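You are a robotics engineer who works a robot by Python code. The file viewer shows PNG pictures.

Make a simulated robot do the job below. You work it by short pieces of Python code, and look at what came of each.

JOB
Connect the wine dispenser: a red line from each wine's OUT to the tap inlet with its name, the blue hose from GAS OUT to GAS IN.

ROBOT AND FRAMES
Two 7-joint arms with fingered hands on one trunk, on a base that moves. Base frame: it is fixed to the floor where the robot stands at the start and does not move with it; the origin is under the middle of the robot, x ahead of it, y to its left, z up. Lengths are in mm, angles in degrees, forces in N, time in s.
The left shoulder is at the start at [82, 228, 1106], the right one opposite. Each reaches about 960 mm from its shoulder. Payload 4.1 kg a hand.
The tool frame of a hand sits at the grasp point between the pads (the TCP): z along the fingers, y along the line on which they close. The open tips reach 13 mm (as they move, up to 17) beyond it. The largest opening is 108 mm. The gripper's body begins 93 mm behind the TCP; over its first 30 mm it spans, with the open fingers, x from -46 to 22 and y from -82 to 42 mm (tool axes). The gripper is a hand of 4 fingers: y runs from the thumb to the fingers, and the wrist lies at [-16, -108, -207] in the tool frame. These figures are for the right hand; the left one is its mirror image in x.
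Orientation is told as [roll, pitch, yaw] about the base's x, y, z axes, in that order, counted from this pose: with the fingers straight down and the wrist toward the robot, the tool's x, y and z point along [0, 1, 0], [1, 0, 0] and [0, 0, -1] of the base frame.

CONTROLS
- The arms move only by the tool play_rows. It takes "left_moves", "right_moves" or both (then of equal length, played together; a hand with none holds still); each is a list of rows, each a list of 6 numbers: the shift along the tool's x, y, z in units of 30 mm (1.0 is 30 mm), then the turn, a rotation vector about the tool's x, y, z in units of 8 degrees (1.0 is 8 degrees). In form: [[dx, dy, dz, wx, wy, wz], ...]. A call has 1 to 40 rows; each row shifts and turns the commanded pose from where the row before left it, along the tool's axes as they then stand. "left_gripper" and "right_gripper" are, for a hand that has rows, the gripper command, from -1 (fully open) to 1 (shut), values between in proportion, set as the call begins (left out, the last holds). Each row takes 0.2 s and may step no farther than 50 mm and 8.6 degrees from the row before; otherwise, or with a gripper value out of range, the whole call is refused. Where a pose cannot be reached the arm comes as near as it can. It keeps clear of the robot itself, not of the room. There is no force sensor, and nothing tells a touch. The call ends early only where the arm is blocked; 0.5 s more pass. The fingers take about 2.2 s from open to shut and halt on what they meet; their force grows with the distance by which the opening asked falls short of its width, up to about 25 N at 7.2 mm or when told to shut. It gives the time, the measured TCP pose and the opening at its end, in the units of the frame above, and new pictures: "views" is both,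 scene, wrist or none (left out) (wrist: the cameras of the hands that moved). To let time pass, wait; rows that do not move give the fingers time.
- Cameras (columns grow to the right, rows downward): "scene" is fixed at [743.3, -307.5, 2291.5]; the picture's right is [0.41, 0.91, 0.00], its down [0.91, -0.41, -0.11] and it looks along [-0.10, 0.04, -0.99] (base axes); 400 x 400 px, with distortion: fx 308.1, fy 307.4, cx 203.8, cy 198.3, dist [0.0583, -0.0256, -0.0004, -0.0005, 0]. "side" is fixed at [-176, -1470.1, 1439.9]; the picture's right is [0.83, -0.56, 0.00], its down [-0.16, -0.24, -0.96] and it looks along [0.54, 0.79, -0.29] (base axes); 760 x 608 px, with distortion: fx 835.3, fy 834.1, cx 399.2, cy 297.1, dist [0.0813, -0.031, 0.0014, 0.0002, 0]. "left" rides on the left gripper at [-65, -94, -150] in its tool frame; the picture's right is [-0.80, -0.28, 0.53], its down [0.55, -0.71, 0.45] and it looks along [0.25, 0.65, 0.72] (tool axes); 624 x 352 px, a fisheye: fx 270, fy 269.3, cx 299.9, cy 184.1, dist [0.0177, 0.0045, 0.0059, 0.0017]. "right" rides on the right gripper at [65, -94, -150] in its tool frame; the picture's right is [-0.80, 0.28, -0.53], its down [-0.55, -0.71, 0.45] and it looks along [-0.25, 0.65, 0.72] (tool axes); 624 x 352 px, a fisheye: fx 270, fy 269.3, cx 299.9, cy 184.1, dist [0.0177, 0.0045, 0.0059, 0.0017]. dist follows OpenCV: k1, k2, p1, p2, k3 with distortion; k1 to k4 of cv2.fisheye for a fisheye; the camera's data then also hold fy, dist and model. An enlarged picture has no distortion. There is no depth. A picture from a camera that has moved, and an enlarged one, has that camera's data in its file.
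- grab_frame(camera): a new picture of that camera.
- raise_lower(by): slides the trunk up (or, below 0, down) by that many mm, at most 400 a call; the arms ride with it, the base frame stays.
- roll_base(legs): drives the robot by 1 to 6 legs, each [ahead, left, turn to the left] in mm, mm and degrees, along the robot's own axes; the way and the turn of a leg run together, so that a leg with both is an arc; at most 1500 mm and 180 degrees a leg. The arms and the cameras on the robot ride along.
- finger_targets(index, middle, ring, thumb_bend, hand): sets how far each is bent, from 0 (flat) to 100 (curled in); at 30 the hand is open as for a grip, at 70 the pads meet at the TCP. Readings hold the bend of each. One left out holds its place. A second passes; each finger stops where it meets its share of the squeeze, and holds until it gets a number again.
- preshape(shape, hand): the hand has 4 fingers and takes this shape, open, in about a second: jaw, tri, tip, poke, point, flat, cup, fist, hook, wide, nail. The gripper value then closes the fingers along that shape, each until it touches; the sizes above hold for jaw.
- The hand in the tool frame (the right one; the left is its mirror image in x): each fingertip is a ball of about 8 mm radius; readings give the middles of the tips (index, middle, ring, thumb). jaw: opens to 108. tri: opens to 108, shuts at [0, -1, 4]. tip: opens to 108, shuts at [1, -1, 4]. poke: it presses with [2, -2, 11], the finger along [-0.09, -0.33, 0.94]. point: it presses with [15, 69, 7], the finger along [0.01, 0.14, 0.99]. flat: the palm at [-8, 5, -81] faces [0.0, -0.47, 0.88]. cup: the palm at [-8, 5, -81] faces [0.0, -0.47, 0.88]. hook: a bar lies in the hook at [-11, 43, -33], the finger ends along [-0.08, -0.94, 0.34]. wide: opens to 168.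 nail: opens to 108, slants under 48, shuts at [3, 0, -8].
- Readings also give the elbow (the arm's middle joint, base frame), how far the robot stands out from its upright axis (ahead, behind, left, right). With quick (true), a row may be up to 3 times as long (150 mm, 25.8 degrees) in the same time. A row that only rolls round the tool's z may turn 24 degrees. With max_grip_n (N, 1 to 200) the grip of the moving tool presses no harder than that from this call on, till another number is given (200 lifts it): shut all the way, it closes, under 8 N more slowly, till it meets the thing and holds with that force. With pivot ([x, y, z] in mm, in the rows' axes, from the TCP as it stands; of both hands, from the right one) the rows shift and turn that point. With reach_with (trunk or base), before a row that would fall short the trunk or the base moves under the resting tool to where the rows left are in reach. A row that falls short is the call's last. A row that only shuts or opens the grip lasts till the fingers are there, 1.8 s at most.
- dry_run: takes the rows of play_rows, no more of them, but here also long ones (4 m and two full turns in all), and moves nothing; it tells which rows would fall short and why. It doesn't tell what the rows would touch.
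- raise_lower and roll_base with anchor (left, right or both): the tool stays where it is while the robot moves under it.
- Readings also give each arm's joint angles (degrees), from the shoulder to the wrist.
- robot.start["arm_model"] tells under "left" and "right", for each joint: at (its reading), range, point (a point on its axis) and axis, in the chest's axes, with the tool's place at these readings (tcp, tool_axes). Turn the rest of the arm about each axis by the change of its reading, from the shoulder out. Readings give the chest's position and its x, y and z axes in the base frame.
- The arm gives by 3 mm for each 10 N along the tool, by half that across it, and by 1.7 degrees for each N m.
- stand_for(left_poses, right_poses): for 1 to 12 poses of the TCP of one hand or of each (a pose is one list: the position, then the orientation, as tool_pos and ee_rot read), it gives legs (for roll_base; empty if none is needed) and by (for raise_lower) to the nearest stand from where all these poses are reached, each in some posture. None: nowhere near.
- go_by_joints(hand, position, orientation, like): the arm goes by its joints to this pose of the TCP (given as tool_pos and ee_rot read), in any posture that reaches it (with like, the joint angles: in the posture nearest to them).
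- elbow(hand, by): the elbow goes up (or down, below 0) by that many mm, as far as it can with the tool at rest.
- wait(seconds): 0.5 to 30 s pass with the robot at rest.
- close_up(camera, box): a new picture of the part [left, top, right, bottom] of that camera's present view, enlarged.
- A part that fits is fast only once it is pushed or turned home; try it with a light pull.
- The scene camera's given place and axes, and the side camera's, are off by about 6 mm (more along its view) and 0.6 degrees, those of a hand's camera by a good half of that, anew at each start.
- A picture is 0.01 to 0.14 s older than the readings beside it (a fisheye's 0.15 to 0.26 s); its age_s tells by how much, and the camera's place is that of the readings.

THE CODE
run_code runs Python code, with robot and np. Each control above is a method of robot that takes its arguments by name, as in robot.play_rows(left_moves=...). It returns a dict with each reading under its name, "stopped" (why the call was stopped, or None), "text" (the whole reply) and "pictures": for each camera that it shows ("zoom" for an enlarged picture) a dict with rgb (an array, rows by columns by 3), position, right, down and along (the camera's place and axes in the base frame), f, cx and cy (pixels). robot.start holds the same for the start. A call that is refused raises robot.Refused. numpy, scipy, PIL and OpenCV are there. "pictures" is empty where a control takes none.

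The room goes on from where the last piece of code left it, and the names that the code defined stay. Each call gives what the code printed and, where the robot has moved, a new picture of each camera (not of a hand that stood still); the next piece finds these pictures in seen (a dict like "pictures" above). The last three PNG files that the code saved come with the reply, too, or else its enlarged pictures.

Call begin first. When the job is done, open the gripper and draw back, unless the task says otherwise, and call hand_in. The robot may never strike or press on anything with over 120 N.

Request:
begin()

```text
The code runs in /workdir/runs/start0.
t: 0.0
left_tool_pos: [333.8, 55.4, 1384.1]
left_ee_rot: [0.1, 0.0, 0.0]
left_grip_width: 107.6
left_shape: jaw
left_bend: [30.0, 30.0, 30.0, 30.0]
left_fingertips: [[-8.6, 61.0, 4.0], [10.0, 61.5, 3.7], [28.3, 61.7, 0.4], [7.2, -60.3, 2.1]]
left_joint angles: [145.4, 56.3, -64.7, 84.5, -68.6, 115.3, -112.2]
left_elbow: [250.8, 356.6, 1422.5]
right_tool_pos: [419.8, -356.4, 1393.5]
right_ee_rot: [0.1, 0.2, 0.0]
right_grip_width: 107.7
right_shape: jaw
right_bend: [30.0, 30.0, 30.0, 30.0]
right_fingertips: [[9.1, 61.2, 3.9], [-10.8, 61.3, 3.8], [-28.7, 62.0, -0.1], [-6.5, -61.8, 2.2]]
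right_joint angles: [136.7, 85.9, -70.0, 75.5, -79.3, 115.3, -156.4]
right_elbow: [191.4, -520.4, 1329.0]
trunk travel left (down, up): [-575.0, 365.0]
robot x, y, heading: [2.6, -1.0, 0.1]
stands out: [503.0, 289.0, 435.0, 589.0]
chest position: [3.3, -1.6, 1066.7]
chest axes: [[1.0, 0.0, -0.0025], [0.0, 1.0, 0.0011], [0.0025, -0.0011, 1.0]]
at 0 s; pictures: scene, right, left, side
```

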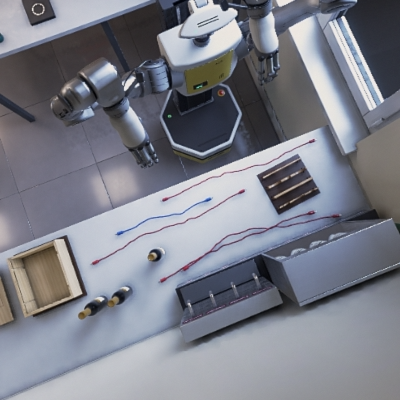

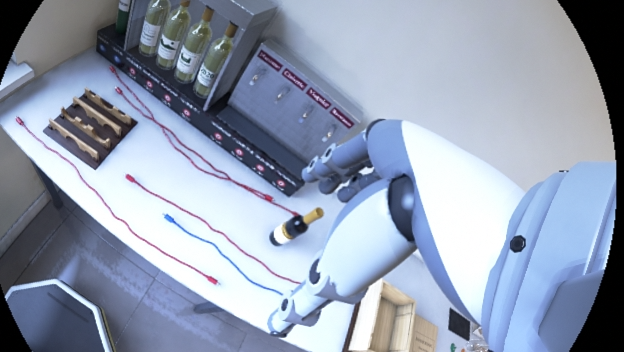

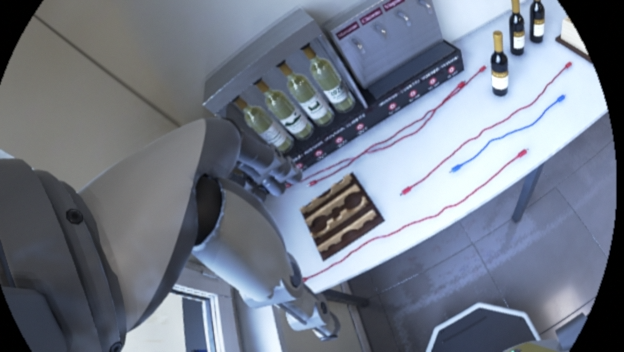

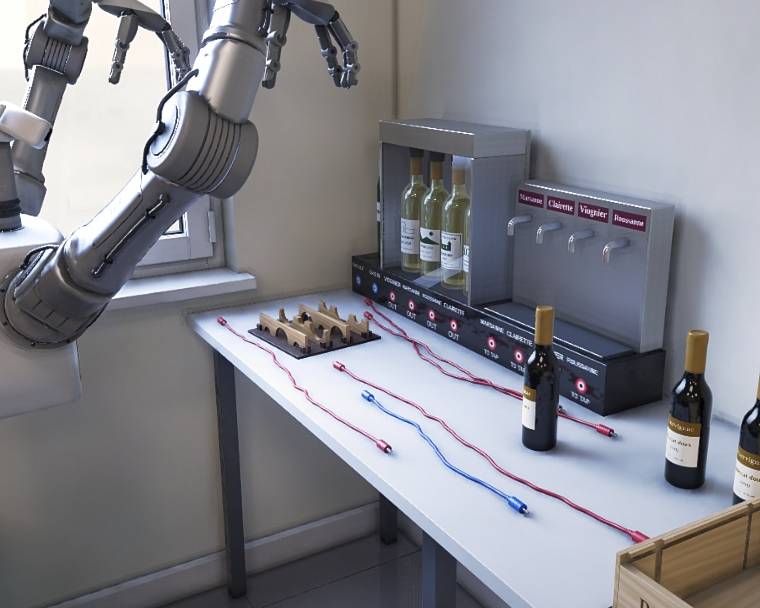

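```python
import numpy as np, cv2
from PIL import Image
print(robot.start.keys())
print(robot.start['arm_model'])
for k,v in robot.start['pictures'].items():
    print(k,{a:b for a,b in v.items() if a!='rgb'})
def save(p,name):
    Image.fromarray(p['rgb']).save(name)
z1=robot.close_up(camera='side',box=[340,230,500,360])['pictures']['zoom']; save(z1,'z1.png')
z2=robot.close_up(camera='side',box=[470,300,640,450])['pictures']['zoom']; save(z2,'z2.png')
z3=robot.close_up(camera='scene',box=[70,110,400,350])['pictures']['zoom']; save(z3,'z3.png')
print({a:b for a,b in z3.items() if a!='rgb'}, z3['rgb'].shape)
```

```text
dict_keys(['stopped', 'text', 't', 'left_tool_pos', 'left_ee_rot', 'left_grip_width', 'left_shape', 'left_bend', 'left_fingertips', 'left_joint angles', 'left_elbow', 'right_tool_pos', 'right_ee_rot', 'right_grip_width', 'right_shape', 'right_bend', 'right_fingertips', 'right_joint angles', 'right_elbow', 'trunk travel left (down, up)', 'robot x, y, heading', 'stands out', 'chest position', 'chest axes', 'pictures', 'arm_model'])
{'left': {'at': [145.36, 56.28, -64.72, 84.52, -68.6, 115.26, -112.21], 'range': [[-66.0, 170.0], [-23.0, 147.0], [-147.0, 147.0], [2.0, 144.0], [-164.0, 164.0], [-115.0, 115.0], [-172.0, 172.0]], 'point': [[67.3, 166.9, 0.3], [79.6, 228.8, 38.1], [130.0, 276.4, 129.7], [246.8, 359.8, 358.2], [262.1, 287.1, 439.6], [217.2, 74.6, 526.1], [250.4, 74.5, 482.3]], 'axis': [[0.0007, -0.9557, -0.2944], [-0.8241, -0.1674, 0.5412], [-0.4392, -0.4147, -0.797], [0.898, -0.2306, -0.3748], [-0.0137, 0.8367, -0.5475], [0.7372, 0.3784, 0.5598], [-0.6051, 0.001, 0.7961]], 'slides': [False, False, False, False, False, False, False], 'tcp': [326.2, 58.1, 319.6], 'tool_axes': [[0.0002, 1.0, -0.0011], [1.0, -0.0002, 0.0042], [0.0042, -0.0011, -1.0]]},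 'right': {'at': [136.65, 85.86, -69.97, 75.46, -79.26, 115.33, -156.39], 'range': [[-66.0, 170.0], [-23.0, 147.0], [-147.0, 147.0], [2.0, 144.0], [-164.0, 164.0], [-115.0, 115.0], [-172.0, 172.0]], 'point': [[67.3, -164.4, 0.7], [82.1, -226.9, 36.6], [110.7, -320.1, 97.5], [188.3, -519.0, 262.5], [235.4, -510.1, 361.7], [304.7, -369.0, 534.8], [337.9, -369.1, 491.0]], 'axis': [[-0.0007, -0.955, 0.2966], [0.7289, -0.2036, -0.6537], [0.2483, -0.8111, 0.5295], [-0.9033, 0.0034, 0.4289], [0.4009, 0.3624, 0.8414], [-0.3183, 0.9163, -0.2431], [0.605, -0.0011, -0.7962]], 'slides': [False, False, False, False, False, False, False], 'tcp': [413.7, -353.1, 328.2], 'tool_axes': [[0.0007, 1.0, -0.0008], [1.0, -0.0007, 0.004], [0.004, -0.0008, -1.0]]}}
scene {'position': array([ 743.3, -307.5, 2291.5]), 'right': array([0.4113, 0.9115, 0.    ]), 'down': array([ 0.9061, -0.4089, -0.1085]), 'along': array([-0.0989,  0.0446, -0.9941]), 'f': 308.1, 'cx': 203.8, 'cy': 198.3, 'fy': 307.4, 'dist': array([ 0.0583, -0.0256, -0.0004, -0.0005,  0.    ]), 'model': 'radial', 'age_s': 0.083}
right {'position': array([ 327.2, -290.7, 1543.6]), 'right': array([ 0.2838, -0.799 ,  0.5302]), 'down': array([-0.7077, -0.5476, -0.4465]), 'along': array([ 0.6471, -0.2485, -0.7208]), 'f': 270.0, 'cx': 299.9, 'cy': 184.1, 'fy': 269.3, 'dist': array([0.0177, 0.0045, 0.0059, 0.0017]), 'model': 'fisheye', 'age_s': 0.169}
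left {'position': array([ 240.4,  -11.1, 1536.4]), 'right': array([-0.283 , -0.7972, -0.5332]), 'down': array([-0.7061,  0.5495, -0.4468]), 'along': array([ 0.6491,  0.25  , -0.7184]), 'f': 270.0, 'cx': 299.9, 'cy': 184.1, 'fy': 269.3, 'dist': array([0.0177, 0.0045, 0.0059, 0.0017]), 'model': 'fisheye', 'age_s': 0.241}
side {'position': array([ -176. , -1470.1,  1439.9]), 'right': array([ 0.8278, -0.561 ,  0.    ]), 'down': array([-0.1607, -0.2371, -0.9581]), 'along': array([ 0.5375,  0.7931, -0.2864]), 'f': 835.3, 'cx': 399.2, 'cy': 297.1, 'fy': 834.1, 'dist': array([ 0.0813, -0.031 ,  0.0014,  0.0002,  0.    ]), 'model': 'radial', 'age_s': 0.086}
{'position': array([ 743.3, -307.5, 2291.5]), 'right': array([0.4113, 0.9115, 0.    ]), 'down': array([ 0.9061, -0.4089, -0.1085]), 'along': array([-0.0989,  0.0446, -0.9941]), 'f': 379.3, 'cx': 162.8, 'cy': 161.6, 'age_s': 0.083} (400, 400, 3)
at 0 s; pictures: z1.png, z2.png, z3.png
```

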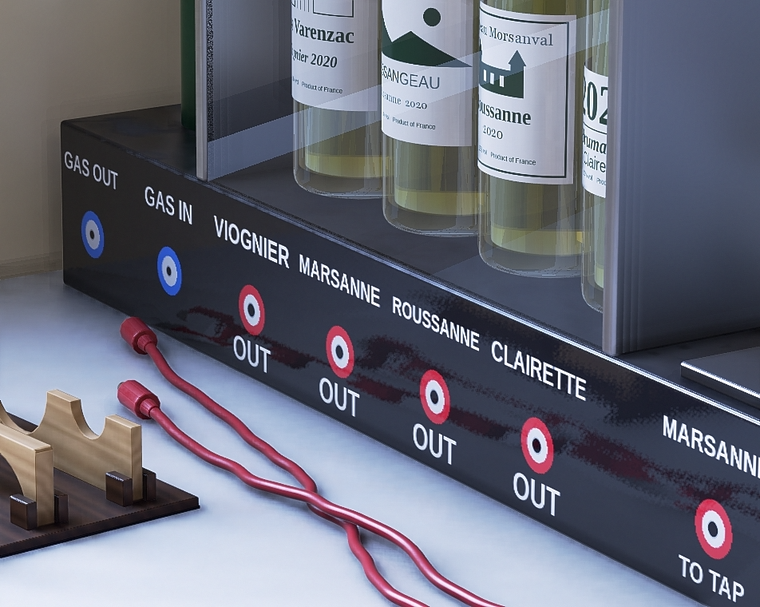

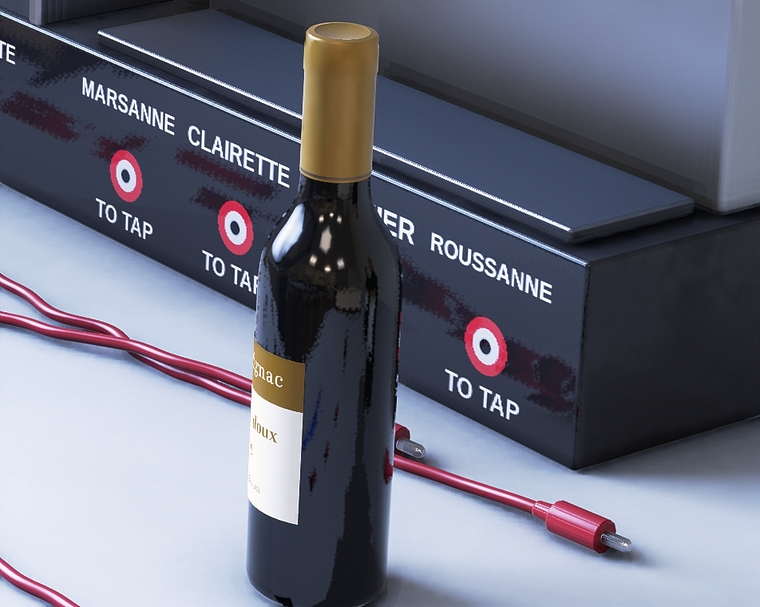

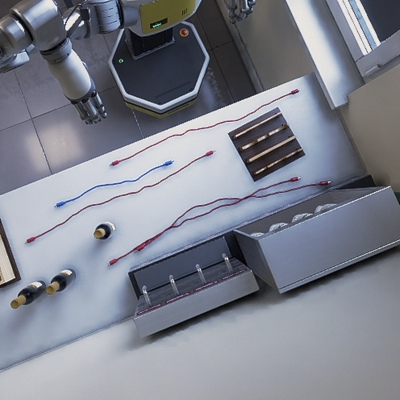

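```python
def ray(p,u,v):
    f=p['f']; fy=p.get('fy',f); m=p.get('model')
    K=np.array([[f,0,p['cx']],[0,fy,p['cy']],[0,0,1.]])
    pt=np.array([[[u,v]]],float)
    if m=='fisheye': x,y=cv2.fisheye.undistortPoints(pt,K,np.array(p['dist'],float))[0,0]
    elif m=='radial': x,y=cv2.undistortPoints(pt,K,np.array(p['dist'],float))[0,0]
    else: x,y=(u-p['cx'])/f,(v-p['cy'])/fy
    d=x*np.array(p['right'])+y*np.array(p['down'])+np.array(p['along'])
    return np.array(p['position'],float),d/np.linalg.norm(d)
def proj(p,P):
    P=np.atleast_2d(np.array(P,float))-p['position']
    c=np.stack([P@p['right'],P@p['down'],P@p['along']],1)
    f=p['f']; fy=p.get('fy',f); m=p.get('model')
    K=np.array([[f,0,p['cx']],[0,fy,p['cy']],[0,0,1.]])
    if m=='fisheye':
        r=np.hypot(c[:,0],c[:,1]); th=np.arctan2(r,c[:,2]); k=p['dist']
        td=th*(1+k[0]*th**2+k[1]*th**4+k[2]*th**6+k[3]*th**8)
        return np.stack([p['cx']+f*td*c[:,0]/r,p['cy']+fy*td*c[:,1]/r],1)
    if m=='radial': return cv2.projectPoints(c,np.zeros(3),np.zeros(3),K,np.array(p['dist'],float))[0][:,0]
    return np.stack([p['cx']+f*c[:,0]/c[:,2],p['cy']+fy*c[:,1]/c[:,2]],1)
def onplane(p,u,v,val,ax=2):
    o,d=ray(p,u,v); return o+d*(val-o[ax])/d[ax]
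def tri(*obs):
    A=np.zeros((3,3));b=np.zeros(3);rs=[]
    for p,u,v in obs:
        o,d=ray(p,u,v);M=np.eye(3)-np.outer(d,d);A+=M;b+=M@o;rs.append((o,M))
    X=np.linalg.solve(A,b)
    return X,[round(float(np.linalg.norm(M@(X-o))),1) for o,M in rs]
np.set_printoptions(precision=1,suppress=True)
def zoom(cam,box,name=None):
    z=robot.close_up(camera=cam,box=[int(round(b)) for b in box])['pictures']['zoom']
    if name: save(z,name)
    return z
S0=robot.start['pictures']
a=zoom('scene',[80,170,200,290]); b=zoom('scene',[150,170,270,290]); c=zoom('scene',[240,120,360,240])
def up(p,s=2): return cv2.resize(p['rgb'],None,fx=s,fy=s,interpolation=cv2.INTER_CUBIC)
for n,p in zip('abc',(a,b,c)): Image.fromarray(up(p)).save(n+'.png')
```

```text
at 0 s; pictures: a.png, b.png, c.png
```

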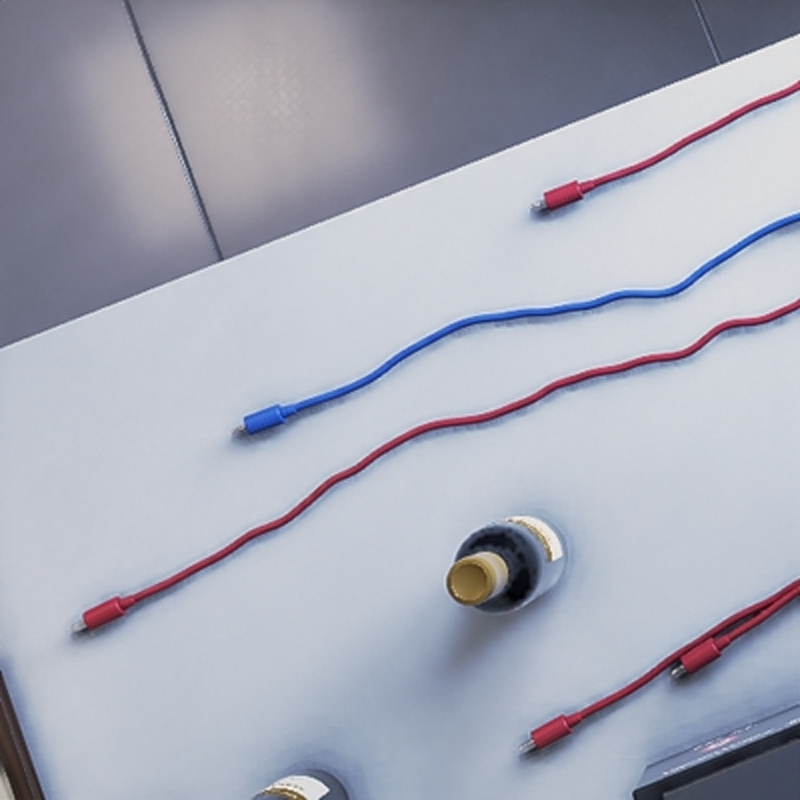

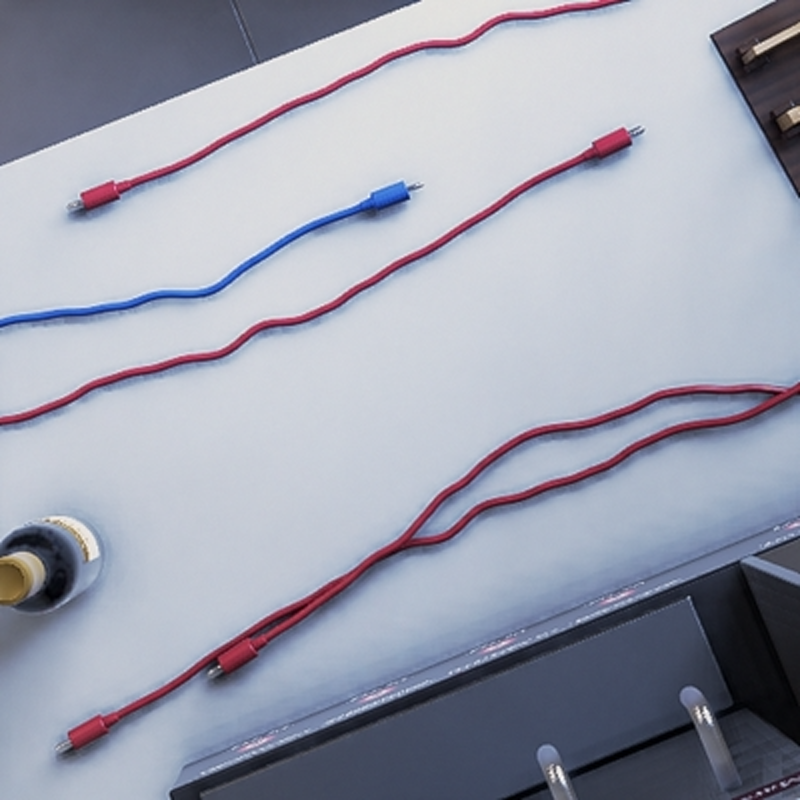

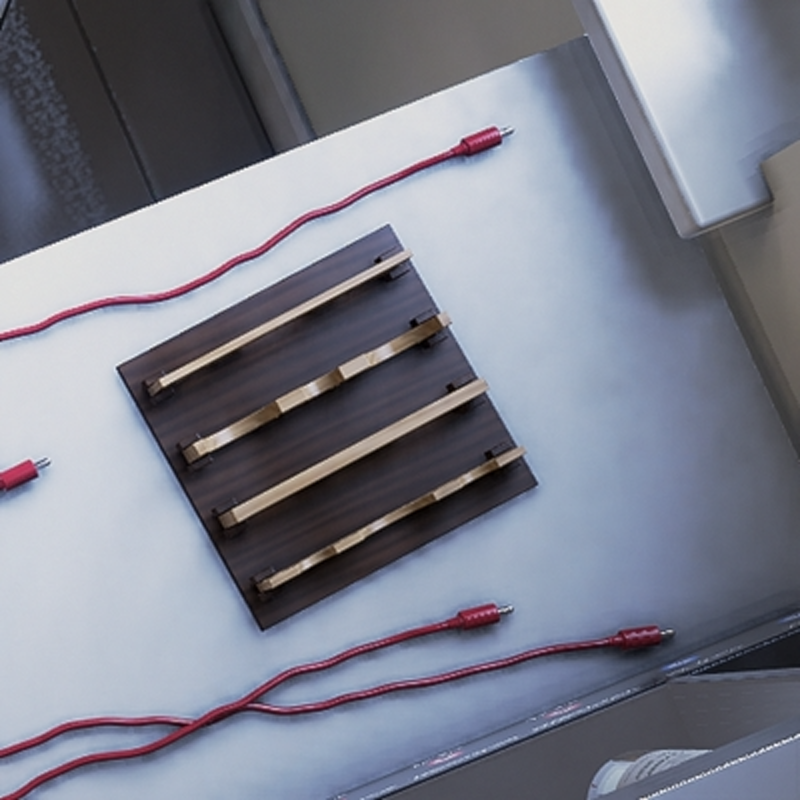

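```python
sd=S0['side']
print('blueR',tri((a,265/2,419/2),(sd,517,505)))
print('blueL',tri((b,390/2,195/2),(sd,369,397)))
print('r1R',tri((a,563/2,195/2),(sd,383,446)))
print('r1L',tri((c,481/2,141/2),(sd,222,322)))
print('r2L',tri((b,612/2,143/2),(sd,339,367)))
print('r2R',tri((a,103/2,613/2),(sd,640,538)))
print('r3R',tri((a,551/2,732/2),(z2,580,526)))
print('r4L',tri((c,480/2,616/2),(z1,137,398)))
print('r3L',tri((c,640/2,637/2),(z1,137,335)))
print('corner top',tri((b,170/2,792/2),(z2,588,262)))
print('ports', tri((b,252/2,743/2),(z2,486,346)),tri((b,497/2,645/2),(z2,235,228)),tri((b,618/2,597/2),(z2,125,176)))
print('rack',tri((c,117/2,367/2),(sd,298,357)), tri((c,262/2,629/2),(z1,198,497)))
print('table corner', tri((c,587/2,37/2),(sd,187,315)))
```

```text
blueR (array([ 578.1, -671.4,  800.3]), [5.1, 5.1])
blueL (array([ 605.7, -219.7,  800. ]), [3.2, 3.2])
r1R (array([ 516.6, -410.7,  802. ]), [6.1, 6.1])
r1L (array([552.3, 364.2, 800.2]), [2.9, 2.9])
r2L (array([636.6, -55.3, 800.8]), [4.4, 4.4])
r2R (array([ 657.8, -828. ,  802.8]), [5.5, 5.5])
r3R (array([ 866.5, -572.1,  802. ]), [3.3, 3.3])
r4L (array([869. , 205.1, 802.7]), [3.0, 3.0])
r3L (array([930.6, 303.9, 802.2]), [2.7, 2.7])
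corner top (array([ 916.7, -521.5,  896.1]), [3.0, 3.0])
ports (array([ 916.9, -465.5,  836.7]), [3.5, 3.5]) (array([ 926.3, -283.5,  835.5]), [3.3, 3.3]) (array([ 931. , -192.8,  835.2]), [3.5, 3.5])
rack (array([593.6,  44.9, 800.6]), [4.7, 4.7]) (array([812.4,  57.5, 801. ]), [3.3, 3.3])
table corner (array([509.8, 476.7, 794.9]), [5.8, 5.8])
at 0 s; pictures: none, as the robot has not moved
```

```python
Z6=[0]*6
ims=[]
for sh in ['tri','nail','tip']:
    r=robot.preshape(shape=sh,hand='right')
    print(sh,r['right_grip_width'],r['right_bend'],r['right_fingertips'])
    for g in [0.3,0.68]:
        r=robot.play_rows(right_moves=[Z6]*3,right_gripper=g)
        r=robot.wait(seconds=1)
        print('  ',g,r['right_grip_width'],r['right_bend'],r['right_fingertips'])
    z=zoom('side',[180,0,400,176]); w=robot.grab_frame(camera='right')['pictures']['right']
    ims.append(np.hstack([cv2.resize(z['rgb'],(440,352)),w['rgb']]))
Image.fromarray(np.vstack(ims)).save('a.png')
print(r['text'])
```

```text
tri 105.3 [30.0, 30.0, 94.0, 31.0] [[9.4, 60.8, 3.9], [-10.8, 61.3, 3.8], [-28.3, -8.0, -57.8], [-6.5, -61.8, 2.2]]
   0.3 36.8 [56.0, 56.0, 95.0, 57.0] [[9.0, 25.8, 4.4], [-10.3, 25.8, 4.2], [-26.4, -6.4, -59.7], [-2.2, -26.7, 3.7]]
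   0.68 17.7 [64.0, 64.0, 95.0, 63.0] [[10.5, 15.5, 3.5], [-9.1, 16.3, 5.0], [-27.8, -8.1, -60.7], [0.8, -16.9, 2.6]]
nail 104.3 [31.0, 92.0, 95.0, 31.0] [[0.5, 60.3, 4.1], [-10.5, -3.8, -48.2], [-27.8, -8.1, -60.7], [-6.9, -60.9, 1.8]]
   0.3 38.0 [63.0, 93.0, 95.0, 30.0] [[1.7, 26.6, -8.1], [-10.3, -3.7, -50.9], [-27.1, -8.2, -59.3], [-1.5, -26.8, -9.3]]
   0.68 17.7 [71.0, 93.0, 95.0, 30.0] [[1.8, 15.2, -8.3], [-9.1, -4.5, -50.7], [-26.6, -7.7, -60.7], [1.2, -17.1, -9.0]]
tip 99.3 [31.0, 93.0, 95.0, 32.0] [[-0.8, 60.2, 3.8], [-9.1, -4.5, -50.7], [-26.6, -7.7, -60.7], [-7.4, -59.9, 2.5]]
   0.3 36.8 [55.0, 93.0, 95.0, 56.0] [[-0.1, 25.8, 4.9], [-9.1, -4.5, -50.7], [-26.6, -7.7, -60.7], [-2.3, -28.2, 3.0]]
   0.68 15.3 [63.0, 93.0, 95.0, 64.0] [[0.9, 15.4, 5.4], [-9.4, -4.1, -50.8], [-27.3, -7.1, -58.7], [-0.5, -16.9, 3.0]]
t: 21.1
left_tool_pos: [333.6, 55.3, 1384.0]
left_ee_rot: [0.1, 0.0, 0.0]
left_grip_width: 107.6
left_shape: jaw
left_bend: [30.0, 30.0, 30.0, 30.0]
left_fingertips: [[-8.6, 61.0, 4.0], [10.0, 61.5, 3.7], [28.3, 61.7, 0.4], [7.2, -60.3, 2.1]]
left_joint angles: [145.4, 56.2, -64.7, 84.5, -68.6, 115.3, -112.2]
left_elbow: [252.1, 358.2, 1426.0]
right_tool_pos: [420.0, -354.8, 1395.7]
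right_ee_rot: [0.1, 0.2, 0.0]
right_grip_width: 15.3
right_shape: tip
right_bend: [63.0, 93.0, 95.0, 64.0]
right_fingertips: [[0.9, 15.4, 5.4], [-9.4, -4.1, -50.8], [-27.3, -7.1, -58.7], [-0.5, -16.9, 3.0]]
right_joint angles: [136.8, 85.7, -69.9, 75.3, -79.2, 115.6, -156.2]
right_elbow: [192.9, -520.2, 1329.2]
trunk travel left (down, up): [-575.0, 365.0]
robot x, y, heading: [2.6, -1.0, 0.1]
stands out: [465.0, 289.0, 434.0, 588.0]
chest position: [3.3, -1.6, 1066.7]
chest axes: [[1.0, 0.0, -0.0025], [0.0, 1.0, 0.0011], [0.0025, -0.0011, 1.0]]
at 21 s; pictures: scene, right, side, a.png
```

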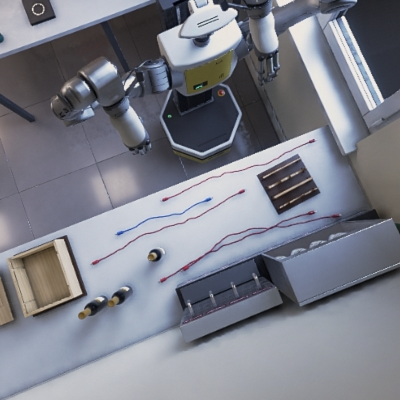

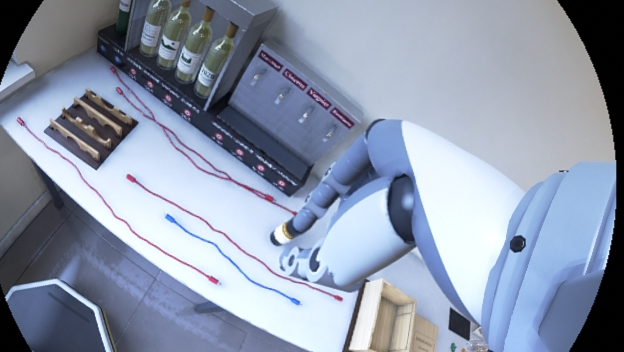

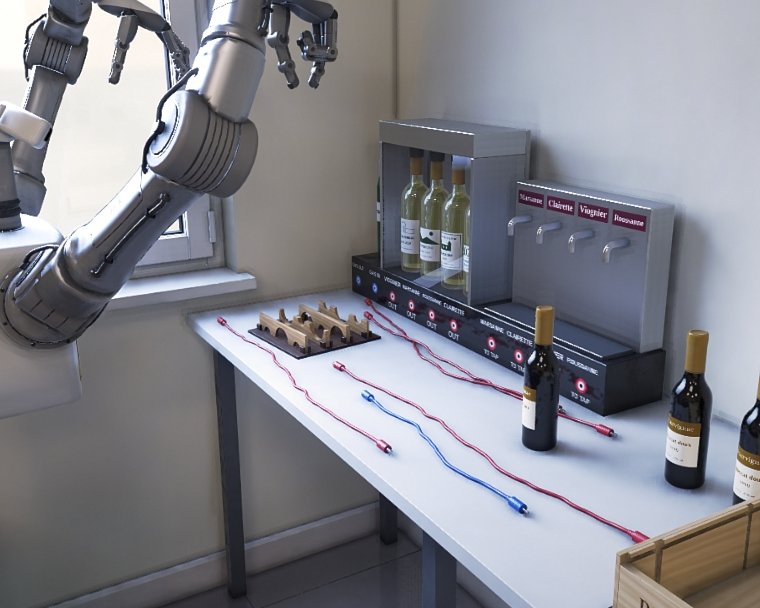

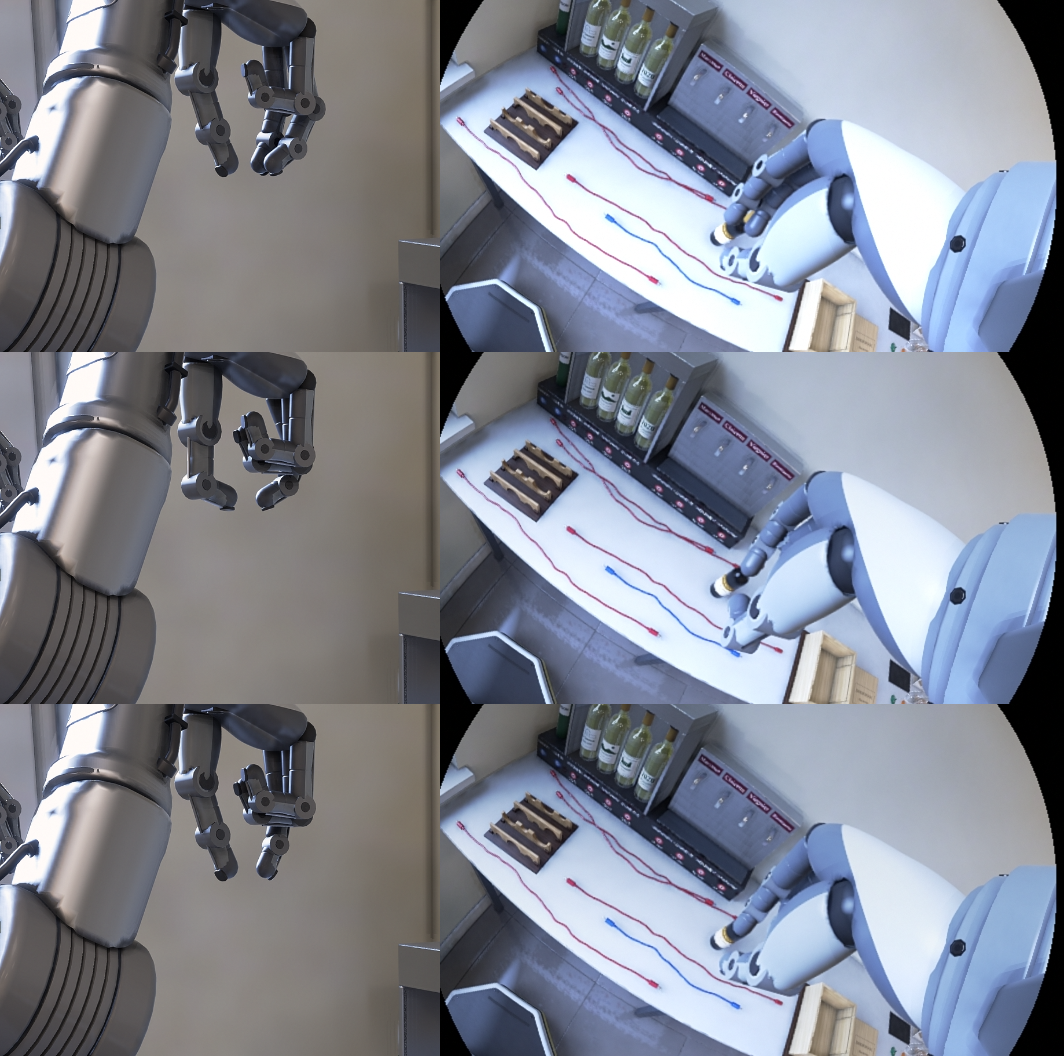

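```python
from scipy.spatial.transform import Rotation as Rot, Slerp
R0=np.array([[0,1,0],[1,0,0],[0,0,-1.]]).T
def e2R(e): return Rot.from_euler('xyz',e,degrees=True).as_matrix()@R0
def R2e(R): return Rot.from_matrix(R@R0.T).as_euler('xyz',degrees=True)
def rot(ax,deg):
    ax=np.array(ax,float); return Rot.from_rotvec(ax/np.linalg.norm(ax)*np.radians(deg)).as_matrix()
ST={'r':r}
def upd(r):
    if 'right_tool_pos' in r: ST['r']=r
    if r.get('stopped'): print('STOPPED:',r['stopped'])
    return r
def pose(h,r=None):
    r=r or ST['r']; return np.array(r[h+'_tool_pos'],float),e2R(r[h+'_ee_rot'])
def mkrows(p0,Ra,p1,Rb,step=30,astep=6,nmin=1):
    rv=Rot.from_matrix(Ra.T@Rb).as_rotvec(); ang=np.degrees(np.linalg.norm(rv))
    n=int(max(nmin,np.ceil(np.linalg.norm(p1-p0)/step),np.ceil(ang/astep)))
    rows=[];R=Ra.copy();d=(p1-p0)/n;dR=Rot.from_rotvec(rv/n).as_matrix()
    for i in range(n):
        rows.append([float(x) for x in list(R.T@d/30)+list(np.degrees(rv/n)/8)]); R=R@dR
    return rows
def pathrows(h,wps,step=30,astep=6):
    p,R=pose(h);rows=[]
    for p1,R1 in wps:
        p1=p if p1 is None else np.array(p1,float); R1=R if R1 is None else R1
        rows+=mkrows(p,R,p1,R1,step,astep); p,R=p1,R1
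    return rows
def play(h,rows,**kw):
    for i in range(0,len(rows),40):
        r=upd(robot.play_rows(**{h+'_moves':rows[i:i+40]},**kw))
        if r.get('stopped'): break
    return r
def show(h):
    r=ST['r']; print(h,r[h+'_tool_pos'],r[h+'_ee_rot'],'w',r[h+'_grip_width'],'q',r[h+'_joint angles'],'elb',r[h+'_elbow'])
def go(h,p=None,R=None,step=30,astep=6,v=True,**kw):
    r=play(h,pathrows(h,[(p,R)],step,astep),**kw)
    if v: show(h)
    return r
def goseq(h,wps,step=30,astep=6,v=True,**kw):
    r=play(h,pathrows(h,wps,step,astep),**kw)
    if v: show(h)
    return r
def rel(h,d,step=10,**kw):
    p,R=pose(h); return go(h,p+np.array(d,float),R,step=step,**kw)
def dry(h,wps):
    p,R=pose(h);rows=[]
    for p1,R1 in wps:
        p1=np.array(p1,float); rows+=mkrows(p,R,p1,R1,100,20); p,R=p1,R1
    return robot.dry_run(**{h+'_moves':rows})
AM=robot.start['arm_model']
def fk(h,q,cp=None,cR=None):
    m=AM[h]; r=ST['r']
    cp=np.array(r['chest position']) if cp is None else cp
    cR=np.array(r['chest axes']).T if cR is None else cR
    R=np.eye(3);t=np.zeros(3);pts=[]
    for i in range(7):
        P=np.array(m['point'][i]);Ri=rot(m['axis'][i],q[i]-m['at'][i])
        pts.append(cp+cR@(R@P+t))
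        t=R@(P-Ri@P)+t;R=R@Ri
    return cp+cR@(R@np.array(m['tcp'])+t),cR@R@np.array(m['tool_axes']).T,np.array(pts)
for h in ('left','right'):
    p,R,pts=fk(h,r[h+'_joint angles']);print(p,R2e(R),pose(h)[0]);print(pts)
print('sill',tri((c,690/2,237/2),(sd,256,277)))
print('bottle top',tri((a,469/2,580/2),(z2,340,33)))
print('cab top FR',tri((z3,257,239),(sd,474,135)),'cab top FL',tri((z3,391,187),(sd,380,122)))
print('b2',tri((z3,14,305),(sd,762,380)),tri((z3,50,291),(sd,698,333)))
for n,(u,v) in dict(A=(117,367),B=(389,225),C=(537,484),D=(262,629)).items(): print(n,onplane(c,u/2,v/2,800))
for u,v in [(0,347),(800,35)]: print('edge',onplane(a,u/2,v/2,793))
for u,v in [(587,37),(700,250),(800,460)]: print('left edge',onplane(c,u/2,v/2,793))
```

```text
[ 329.9   55.7 1385.6] [ 0.1 -0.1 -0. ] [ 333.6   55.3 1384. ]
[[  70.6  165.3 1067. ]
 [  83.   227.2 1104.9]
 [ 133.6  274.5 1196.5]
 [ 251.   357.3 1424.9]
 [ 266.3  284.4 1506.2]
 [ 221.4   71.8 1592.4]
 [ 254.5   71.8 1548.5]]
[ 416.6 -354.  1394.7] [ 0.1  0.  -0.1] [ 420.  -354.8 1395.7]
[[  70.6 -166.  1067.1]
 [  85.5 -228.5 1102.9]
 [ 114.3 -321.6 1163.9]
 [ 192.5 -520.1 1329. ]
 [ 239.5 -511.3 1428.3]
 [ 308.4 -370.4 1601.7]
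 [ 341.4 -370.4 1557.7]]
sill (array([681.7, 434.9, 876.7]), [6.2, 6.2])
bottle top (array([ 743.6, -538.6, 1037. ]), [4.5, 4.5])
cab top FR (array([ 930.5, -116.4, 1266.9]), [3.2, 3.2]) cab top FL (array([ 954.9,  275.2, 1264.1]), [3.9, 3.9])
b2 (array([ 836.1, -873.5, 1010. ]), [14.6, 14.6]) (array([ 847.4, -749.4, 1036.1]), [4.5, 4.5])
A [597.6  42.5 800. ]
B [584. 272. 800.]
C [802.3 285.2 800. ]
D [815.1  55.8 800. ]
edge [ 453.9 -832.2  793. ]
edge [ 483.3 -207.7  793. ]
left edge [514.8 474.3 793. ]
left edge [695.5 477.2 793. ]
left edge [866.2 472.3 793. ]
at 21 s; pictures: none, as the robot has not moved
```

```python
UP=np.array([0,0,1.])
def adir(deg): return np.array([np.cos(np.radians(deg)),np.sin(np.radians(deg)),0])
def gripR(h,az,tilt=30,roll=0):
    a=adir(az);t=np.radians(tilt)
    x=a*np.cos(t)+UP*np.sin(t); z=a*np.sin(t)-UP*np.cos(t)
    if h=='left': x=-x
    R=np.stack([x,np.cross(z,x),z],1)
    return rot(a,roll if h=='right' else -roll)@R
Rg=gripR('right',90)
print(R2e(Rg), Rg@np.array([-16,-108,-207]), gripR('right',0,30,20)@np.array([-16,-108,-207]))
d=dry('right',[([620,-250,1100],Rg),([637,-55,950],Rg),([637,-55,805],Rg)])
print(d)
d=dry('right',[([620,-250,1100],Rg),([637,-55,950],Rg),([800,-55,850],gripR('right',-3)),([915,-55,838],gripR('right',-3))])
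print(d)
```

```text
[30.  0. -0.] [-108.  -117.4  171.3] [-117.4   42.9  197.9]
{'stopped': None, 'text': 'every row is in reach\nright fingertips at the last pose, as now bent (base frame): [[654.0, -53.0, 800.0], [635.0, -89.0, 843.0], [631.0, -109.0, 841.0], [622.0, -55.0, 801.0]]', 'every row is in reach': '', 'right fingertips at the last pose, as now bent (base frame)': [[654.0, -53.0, 800.0], [635.0, -89.0, 843.0], [631.0, -109.0, 841.0], [622.0, -55.0, 801.0]], 'pictures': {}}
{'stopped': None, 'text': 'right hand would fall short: row 14 (row 14: joint 4 at its end (1 is at the shoulder); short by 60.0 mm and 0.0 degrees; no clear posture reaches the last pose from here; it does with the base 200.0 mm ahead and 0.0 to the left; with reach_with the robot looks for a place from which the rows are in reach)\nright fingertips at the last pose, as now bent (base frame): [[919.0, -72.0, 834.0], [883.0, -51.0, 877.0], [864.0, -46.0, 875.0], [919.0, -39.0, 835.0]]', 'right hand would fall short': 'row 14 (row 14: joint 4 at its end (1 is at the shoulder); short by 60.0 mm and 0.0 degrees; no clear posture reaches the last pose from here; it does with the base 200.0 mm ahead and 0.0 to the left; with reach_with the robot looks for a place from which the rows are in reach)', 'right fingertips at the last pose, as now bent (base frame)': [[919.0, -72.0, 834.0], [883.0, -51.0, 877.0], [864.0, -46.0, 875.0], [919.0, -39.0, 835.0]], 'pictures': {}}
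at 21 s; pictures: scene, side
```

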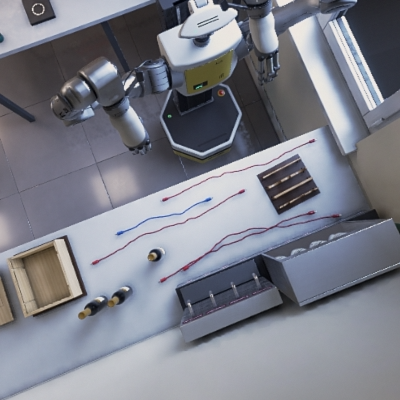

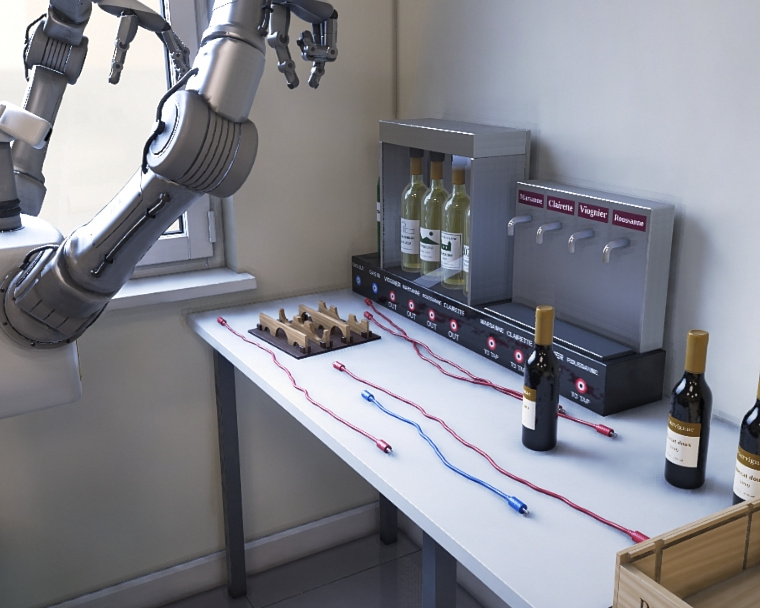

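```python
print('leg R',onplane(S0['left'],516,220,0),onplane(S0['right'],196,309,0))
print('leg L',onplane(sd,237,594,0),onplane(S0['left'],366,304,0))
for uv in [(174,148),(202,159),(233,143),(242,112)]: print('base',onplane(S0['scene'],*uv,250))
for uv in [(436,327),(478,303),(527,313)]: print('base',onplane(S0['left'],*uv,250))
print('chest',tri((S0['scene'],186,96),(sd,80,403)))
z=zoom('scene',[130,0,290,160]); Image.fromarray(up(z)).save('a.png')
```

```text
leg R [ 519.7 -547.4    0. ] [ 525.4 -535.4    0. ]
leg L [569.3 419.7   0. ] [569.9 422.3   0. ]
base [ 144.3 -258.6  250. ]
base [ 291.3 -116.9  250. ]
base [277.  120.2 250. ]
base [105.4 267.  250. ]
base [264.3 102.1 250. ]
base [ 262.9 -107.1  250. ]
base [ 106.2 -267.7  250. ]
chest (array([ 113.1, -116.6,  872.9]), [5.3, 5.3])
at 21 s; pictures: a.png
```

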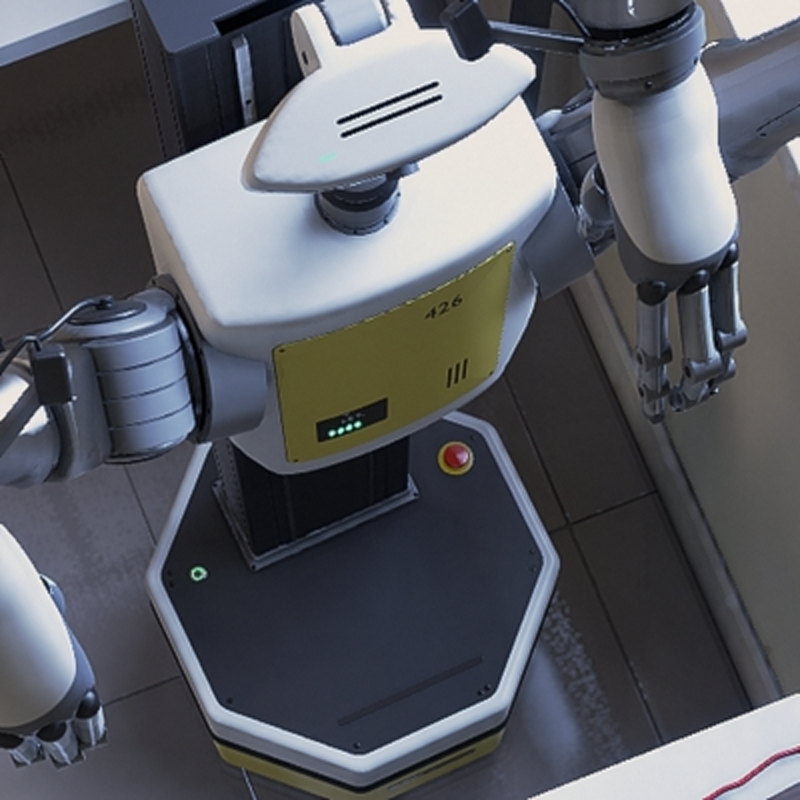

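```python
r=upd(robot.roll_base(legs=[[240,-50,0]])); print(r['robot x, y, heading'],r['stands out'])
show('right');show('left')
print(dry('right',[([680,-200,1100],Rg),([660,-80,930],Rg)])['text'])
go('right',[680,-200,1100],Rg)
```

```text
[240.0, -49.0, 0.1] [465.0, 289.0, 434.0, 588.0]
right [661.8, -404.0, 1395.2] [0.1, 0.2, 0.1] w 15.4 q [136.9, 85.7, -69.9, 75.3, -79.2, 115.6, -156.2] elb [436.9, -570.3, 1329.6]
left [573.5, 5.6, 1385.0] [0.1, 0.0, 0.1] w 107.6 q [145.4, 56.2, -64.7, 84.5, -68.5, 115.3, -112.2] elb [495.6, 312.1, 1426.8]
every row is in reach
right fingertips at the last pose, as now bent (base frame): [[678.0, -76.0, 925.0], [658.0, -113.0, 969.0], [653.0, -133.0, 967.0], [644.0, -78.0, 926.0]]
right [681.7, -198.8, 1100.4] [30.4, 0.1, -0.1] w 15.4 q [108.0, 94.8, -75.2, 130.6, -79.2, 55.6, -102.9] elb [441.3, -619.2, 1243.8]
at 26 s; pictures: scene, right, left, side
```

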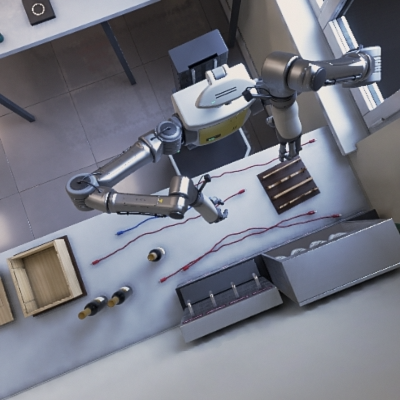

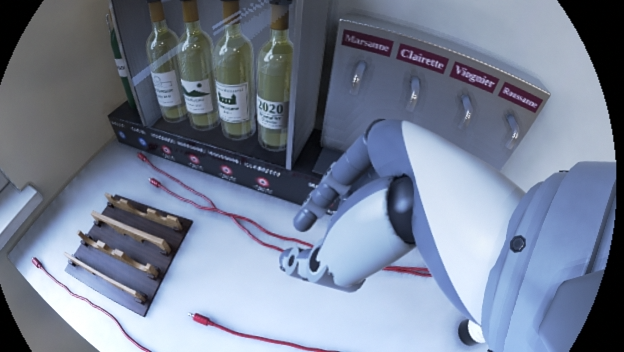

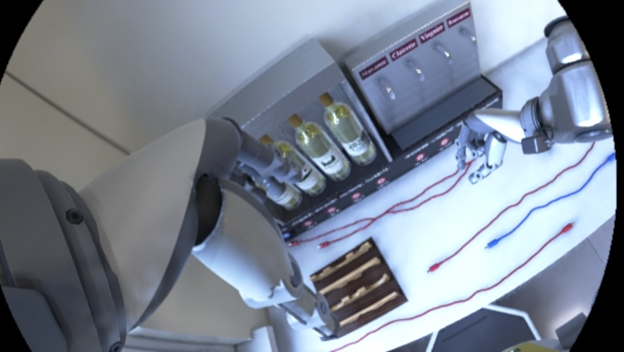

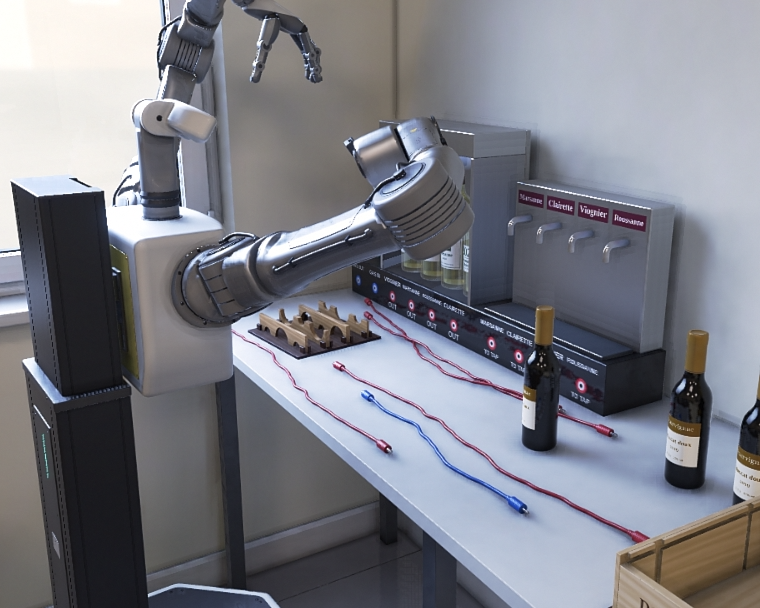

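```python
OBS={'table':([470,-1200,700],[1250,480,793]),'cab':([925,-125,793],[1200,290,1275]),'plinth':([915,-525,793],[1200,440,900]),
     'tower':([975,-525,793],[1200,-120,1170]),'bottle':([712,-572,793],[776,-506,1040]),'b2':([810,-900,793],[880,-715,1040]),
     'rack':([584,40,793],[816,287,860]),'wall':([-1000,485,0],[2000,900,3000]),'sill':([-600,432,850],[685,600,880]),'gas':([960,320,793],[1080,440,1250])}
def dbox(P,b):
    lo,hi=np.array(b[0]),np.array(b[1]); return np.linalg.norm(np.maximum(np.maximum(lo-P,P-hi),0),axis=-1)
def spheres(h,q,cp=None,cR=None):
    p,R,pts=fk(h,q,cp,cR); s=1 if h=='right' else -1; out=[]
    for n,(A,B,rad) in dict(upper=(pts[1],pts[3],70),elbow=(pts[3],pts[4],80),fore=(pts[4],pts[5],55),wrist=(pts[5],p+R@np.array([-14*s,-60,-140]),50),palm=(p+R@np.array([-14*s,-40,-115]),p+R@np.array([-14*s,10,-85]),40),cam=(p+R@np.array([65*s,-94,-150]),p+R@np.array([65*s,-105,-165]),22)).items():
        for t in np.linspace(0,1,6): out.append((n,A+(B-A)*t,rad))
    return out
def clear(h,q,cp=None,cR=None):
    sp=spheres(h,q,cp,cR);P=np.array([s[1] for s in sp]);rad=np.array([s[2] for s in sp]);res=[]
    for k,b in OBS.items():
        d=dbox(P,b)-rad;i=d.argmin();res.append((int(d[i]),k,sp[i][0]))
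    return sorted(res)[:3]
def ik(h,q,p1,R1,cp=None,cR=None,it=12):
    q=np.array(q,float);lim=np.array(AM[h]['range'])
    for _ in range(it):
        p,R,_p=fk(h,q,cp,cR);e=np.r_[(p1-p)/300,Rot.from_matrix(R1@R.T).as_rotvec()]
        if np.linalg.norm(e)<2e-3:break
        J=np.zeros((6,7))
        for i in range(7):
            dq=q.copy();dq[i]+=.1;pp,RR,_p=fk(h,dq,cp,cR);J[:,i]=np.r_[(pp-p)/300,Rot.from_matrix(RR@R.T).as_rotvec()]/np.radians(.1)
        w=np.clip(np.minimum(q-lim[:,0],lim[:,1]-q)/20,.05,1)
        Jw=J*w;q=np.clip(q+np.degrees(w*(Jw.T@np.linalg.solve(Jw@Jw.T+1e-3*np.eye(6),e))),lim[:,0],lim[:,1])
    return q,np.linalg.norm(e)
def sim(h,wps,q=None):
    p,R=pose(h);q=np.array(ST['r'][h+'_joint angles']) if q is None else q
    for p1,R1 in wps:
        p1=np.array(p1,float);rv=Rot.from_matrix(R.T@R1).as_rotvec();n=int(max(1,np.linalg.norm(p1-p)//40,np.degrees(np.linalg.norm(rv))//10));worst=(999,)
        for i in range(1,n+1):
            q,e=ik(h,q,p+(p1-p)*i/n,R@Rot.from_rotvec(rv*i/n).as_matrix());cl=clear(h,q);worst=min(worst,cl[0])
        print(p1,'q',q.round(0),'err %.3f'%e,'end',cl,'worst',worst);p,R=p1,R1
    return q
V=[]
def look(h,name=None):
    p=robot.grab_frame(camera=h)['pictures'][h]
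    if name: save(p,name)
    return p
def zat(cam,P,half=50,name=None,p=None):
    p=p or look(cam); u,v=proj(p,P)[0]; H,W=p['rgb'].shape[:2]; hw=half*W/H
    u=min(max(u,hw),W-hw); v=min(max(v,half),H-half)
    return zoom(cam,[u-hw,v-half,u+hw,v+half],name)
print(clear('right',ST['r']['right_joint angles']),clear('left',ST['r']['left_joint angles']))
sim('right',[([690,-60,930],Rg)])
go('right',[690,-60,930],Rg)
za=zat('right',[637,-55,800],30); zb=zat('right',[935,0,836],45)
Image.fromarray(up(za)).save('a.png');Image.fromarray(up(zb)).save('b.png')
print({k:v for k,v in za.items() if k!='rgb'})
```

```text
[(227, 'bottle', 'elbow'), (227, 'cab', 'palm'), (245, 'tower', 'palm')] [(96, 'wall', 'elbow'), (269, 'sill', 'upper'), (274, 'table', 'upper')]
[690. -60. 930.] q [ 100.   59.  -82.  138. -124.   62.  -55.] err 0.000 end [(111, 'bottle', 'elbow'), (163, 'table', 'palm'), (166, 'rack', 'palm')] worst (111, 'bottle', 'elbow')
right [692.0, -61.2, 927.1] [29.6, -0.1, 0.0] w 15.4 q [99.2, 59.0, -81.3, 138.2, -123.6, 63.3, -55.4] elb [636.1, -486.3, 1213.0]
{'position': array([ 597.9,  -79.7, 1090.7]), 'right': array([ 0.3, -1. ,  0.1]), 'down': array([-0.7, -0.3, -0.7]), 'along': array([ 0.7,  0.1, -0.7]), 'f': 1350.1, 'cx': 502.8, 'cy': -472.5, 'age_s': 0.198}
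at 29 s; pictures: scene, right, side, a.png, b.png
```

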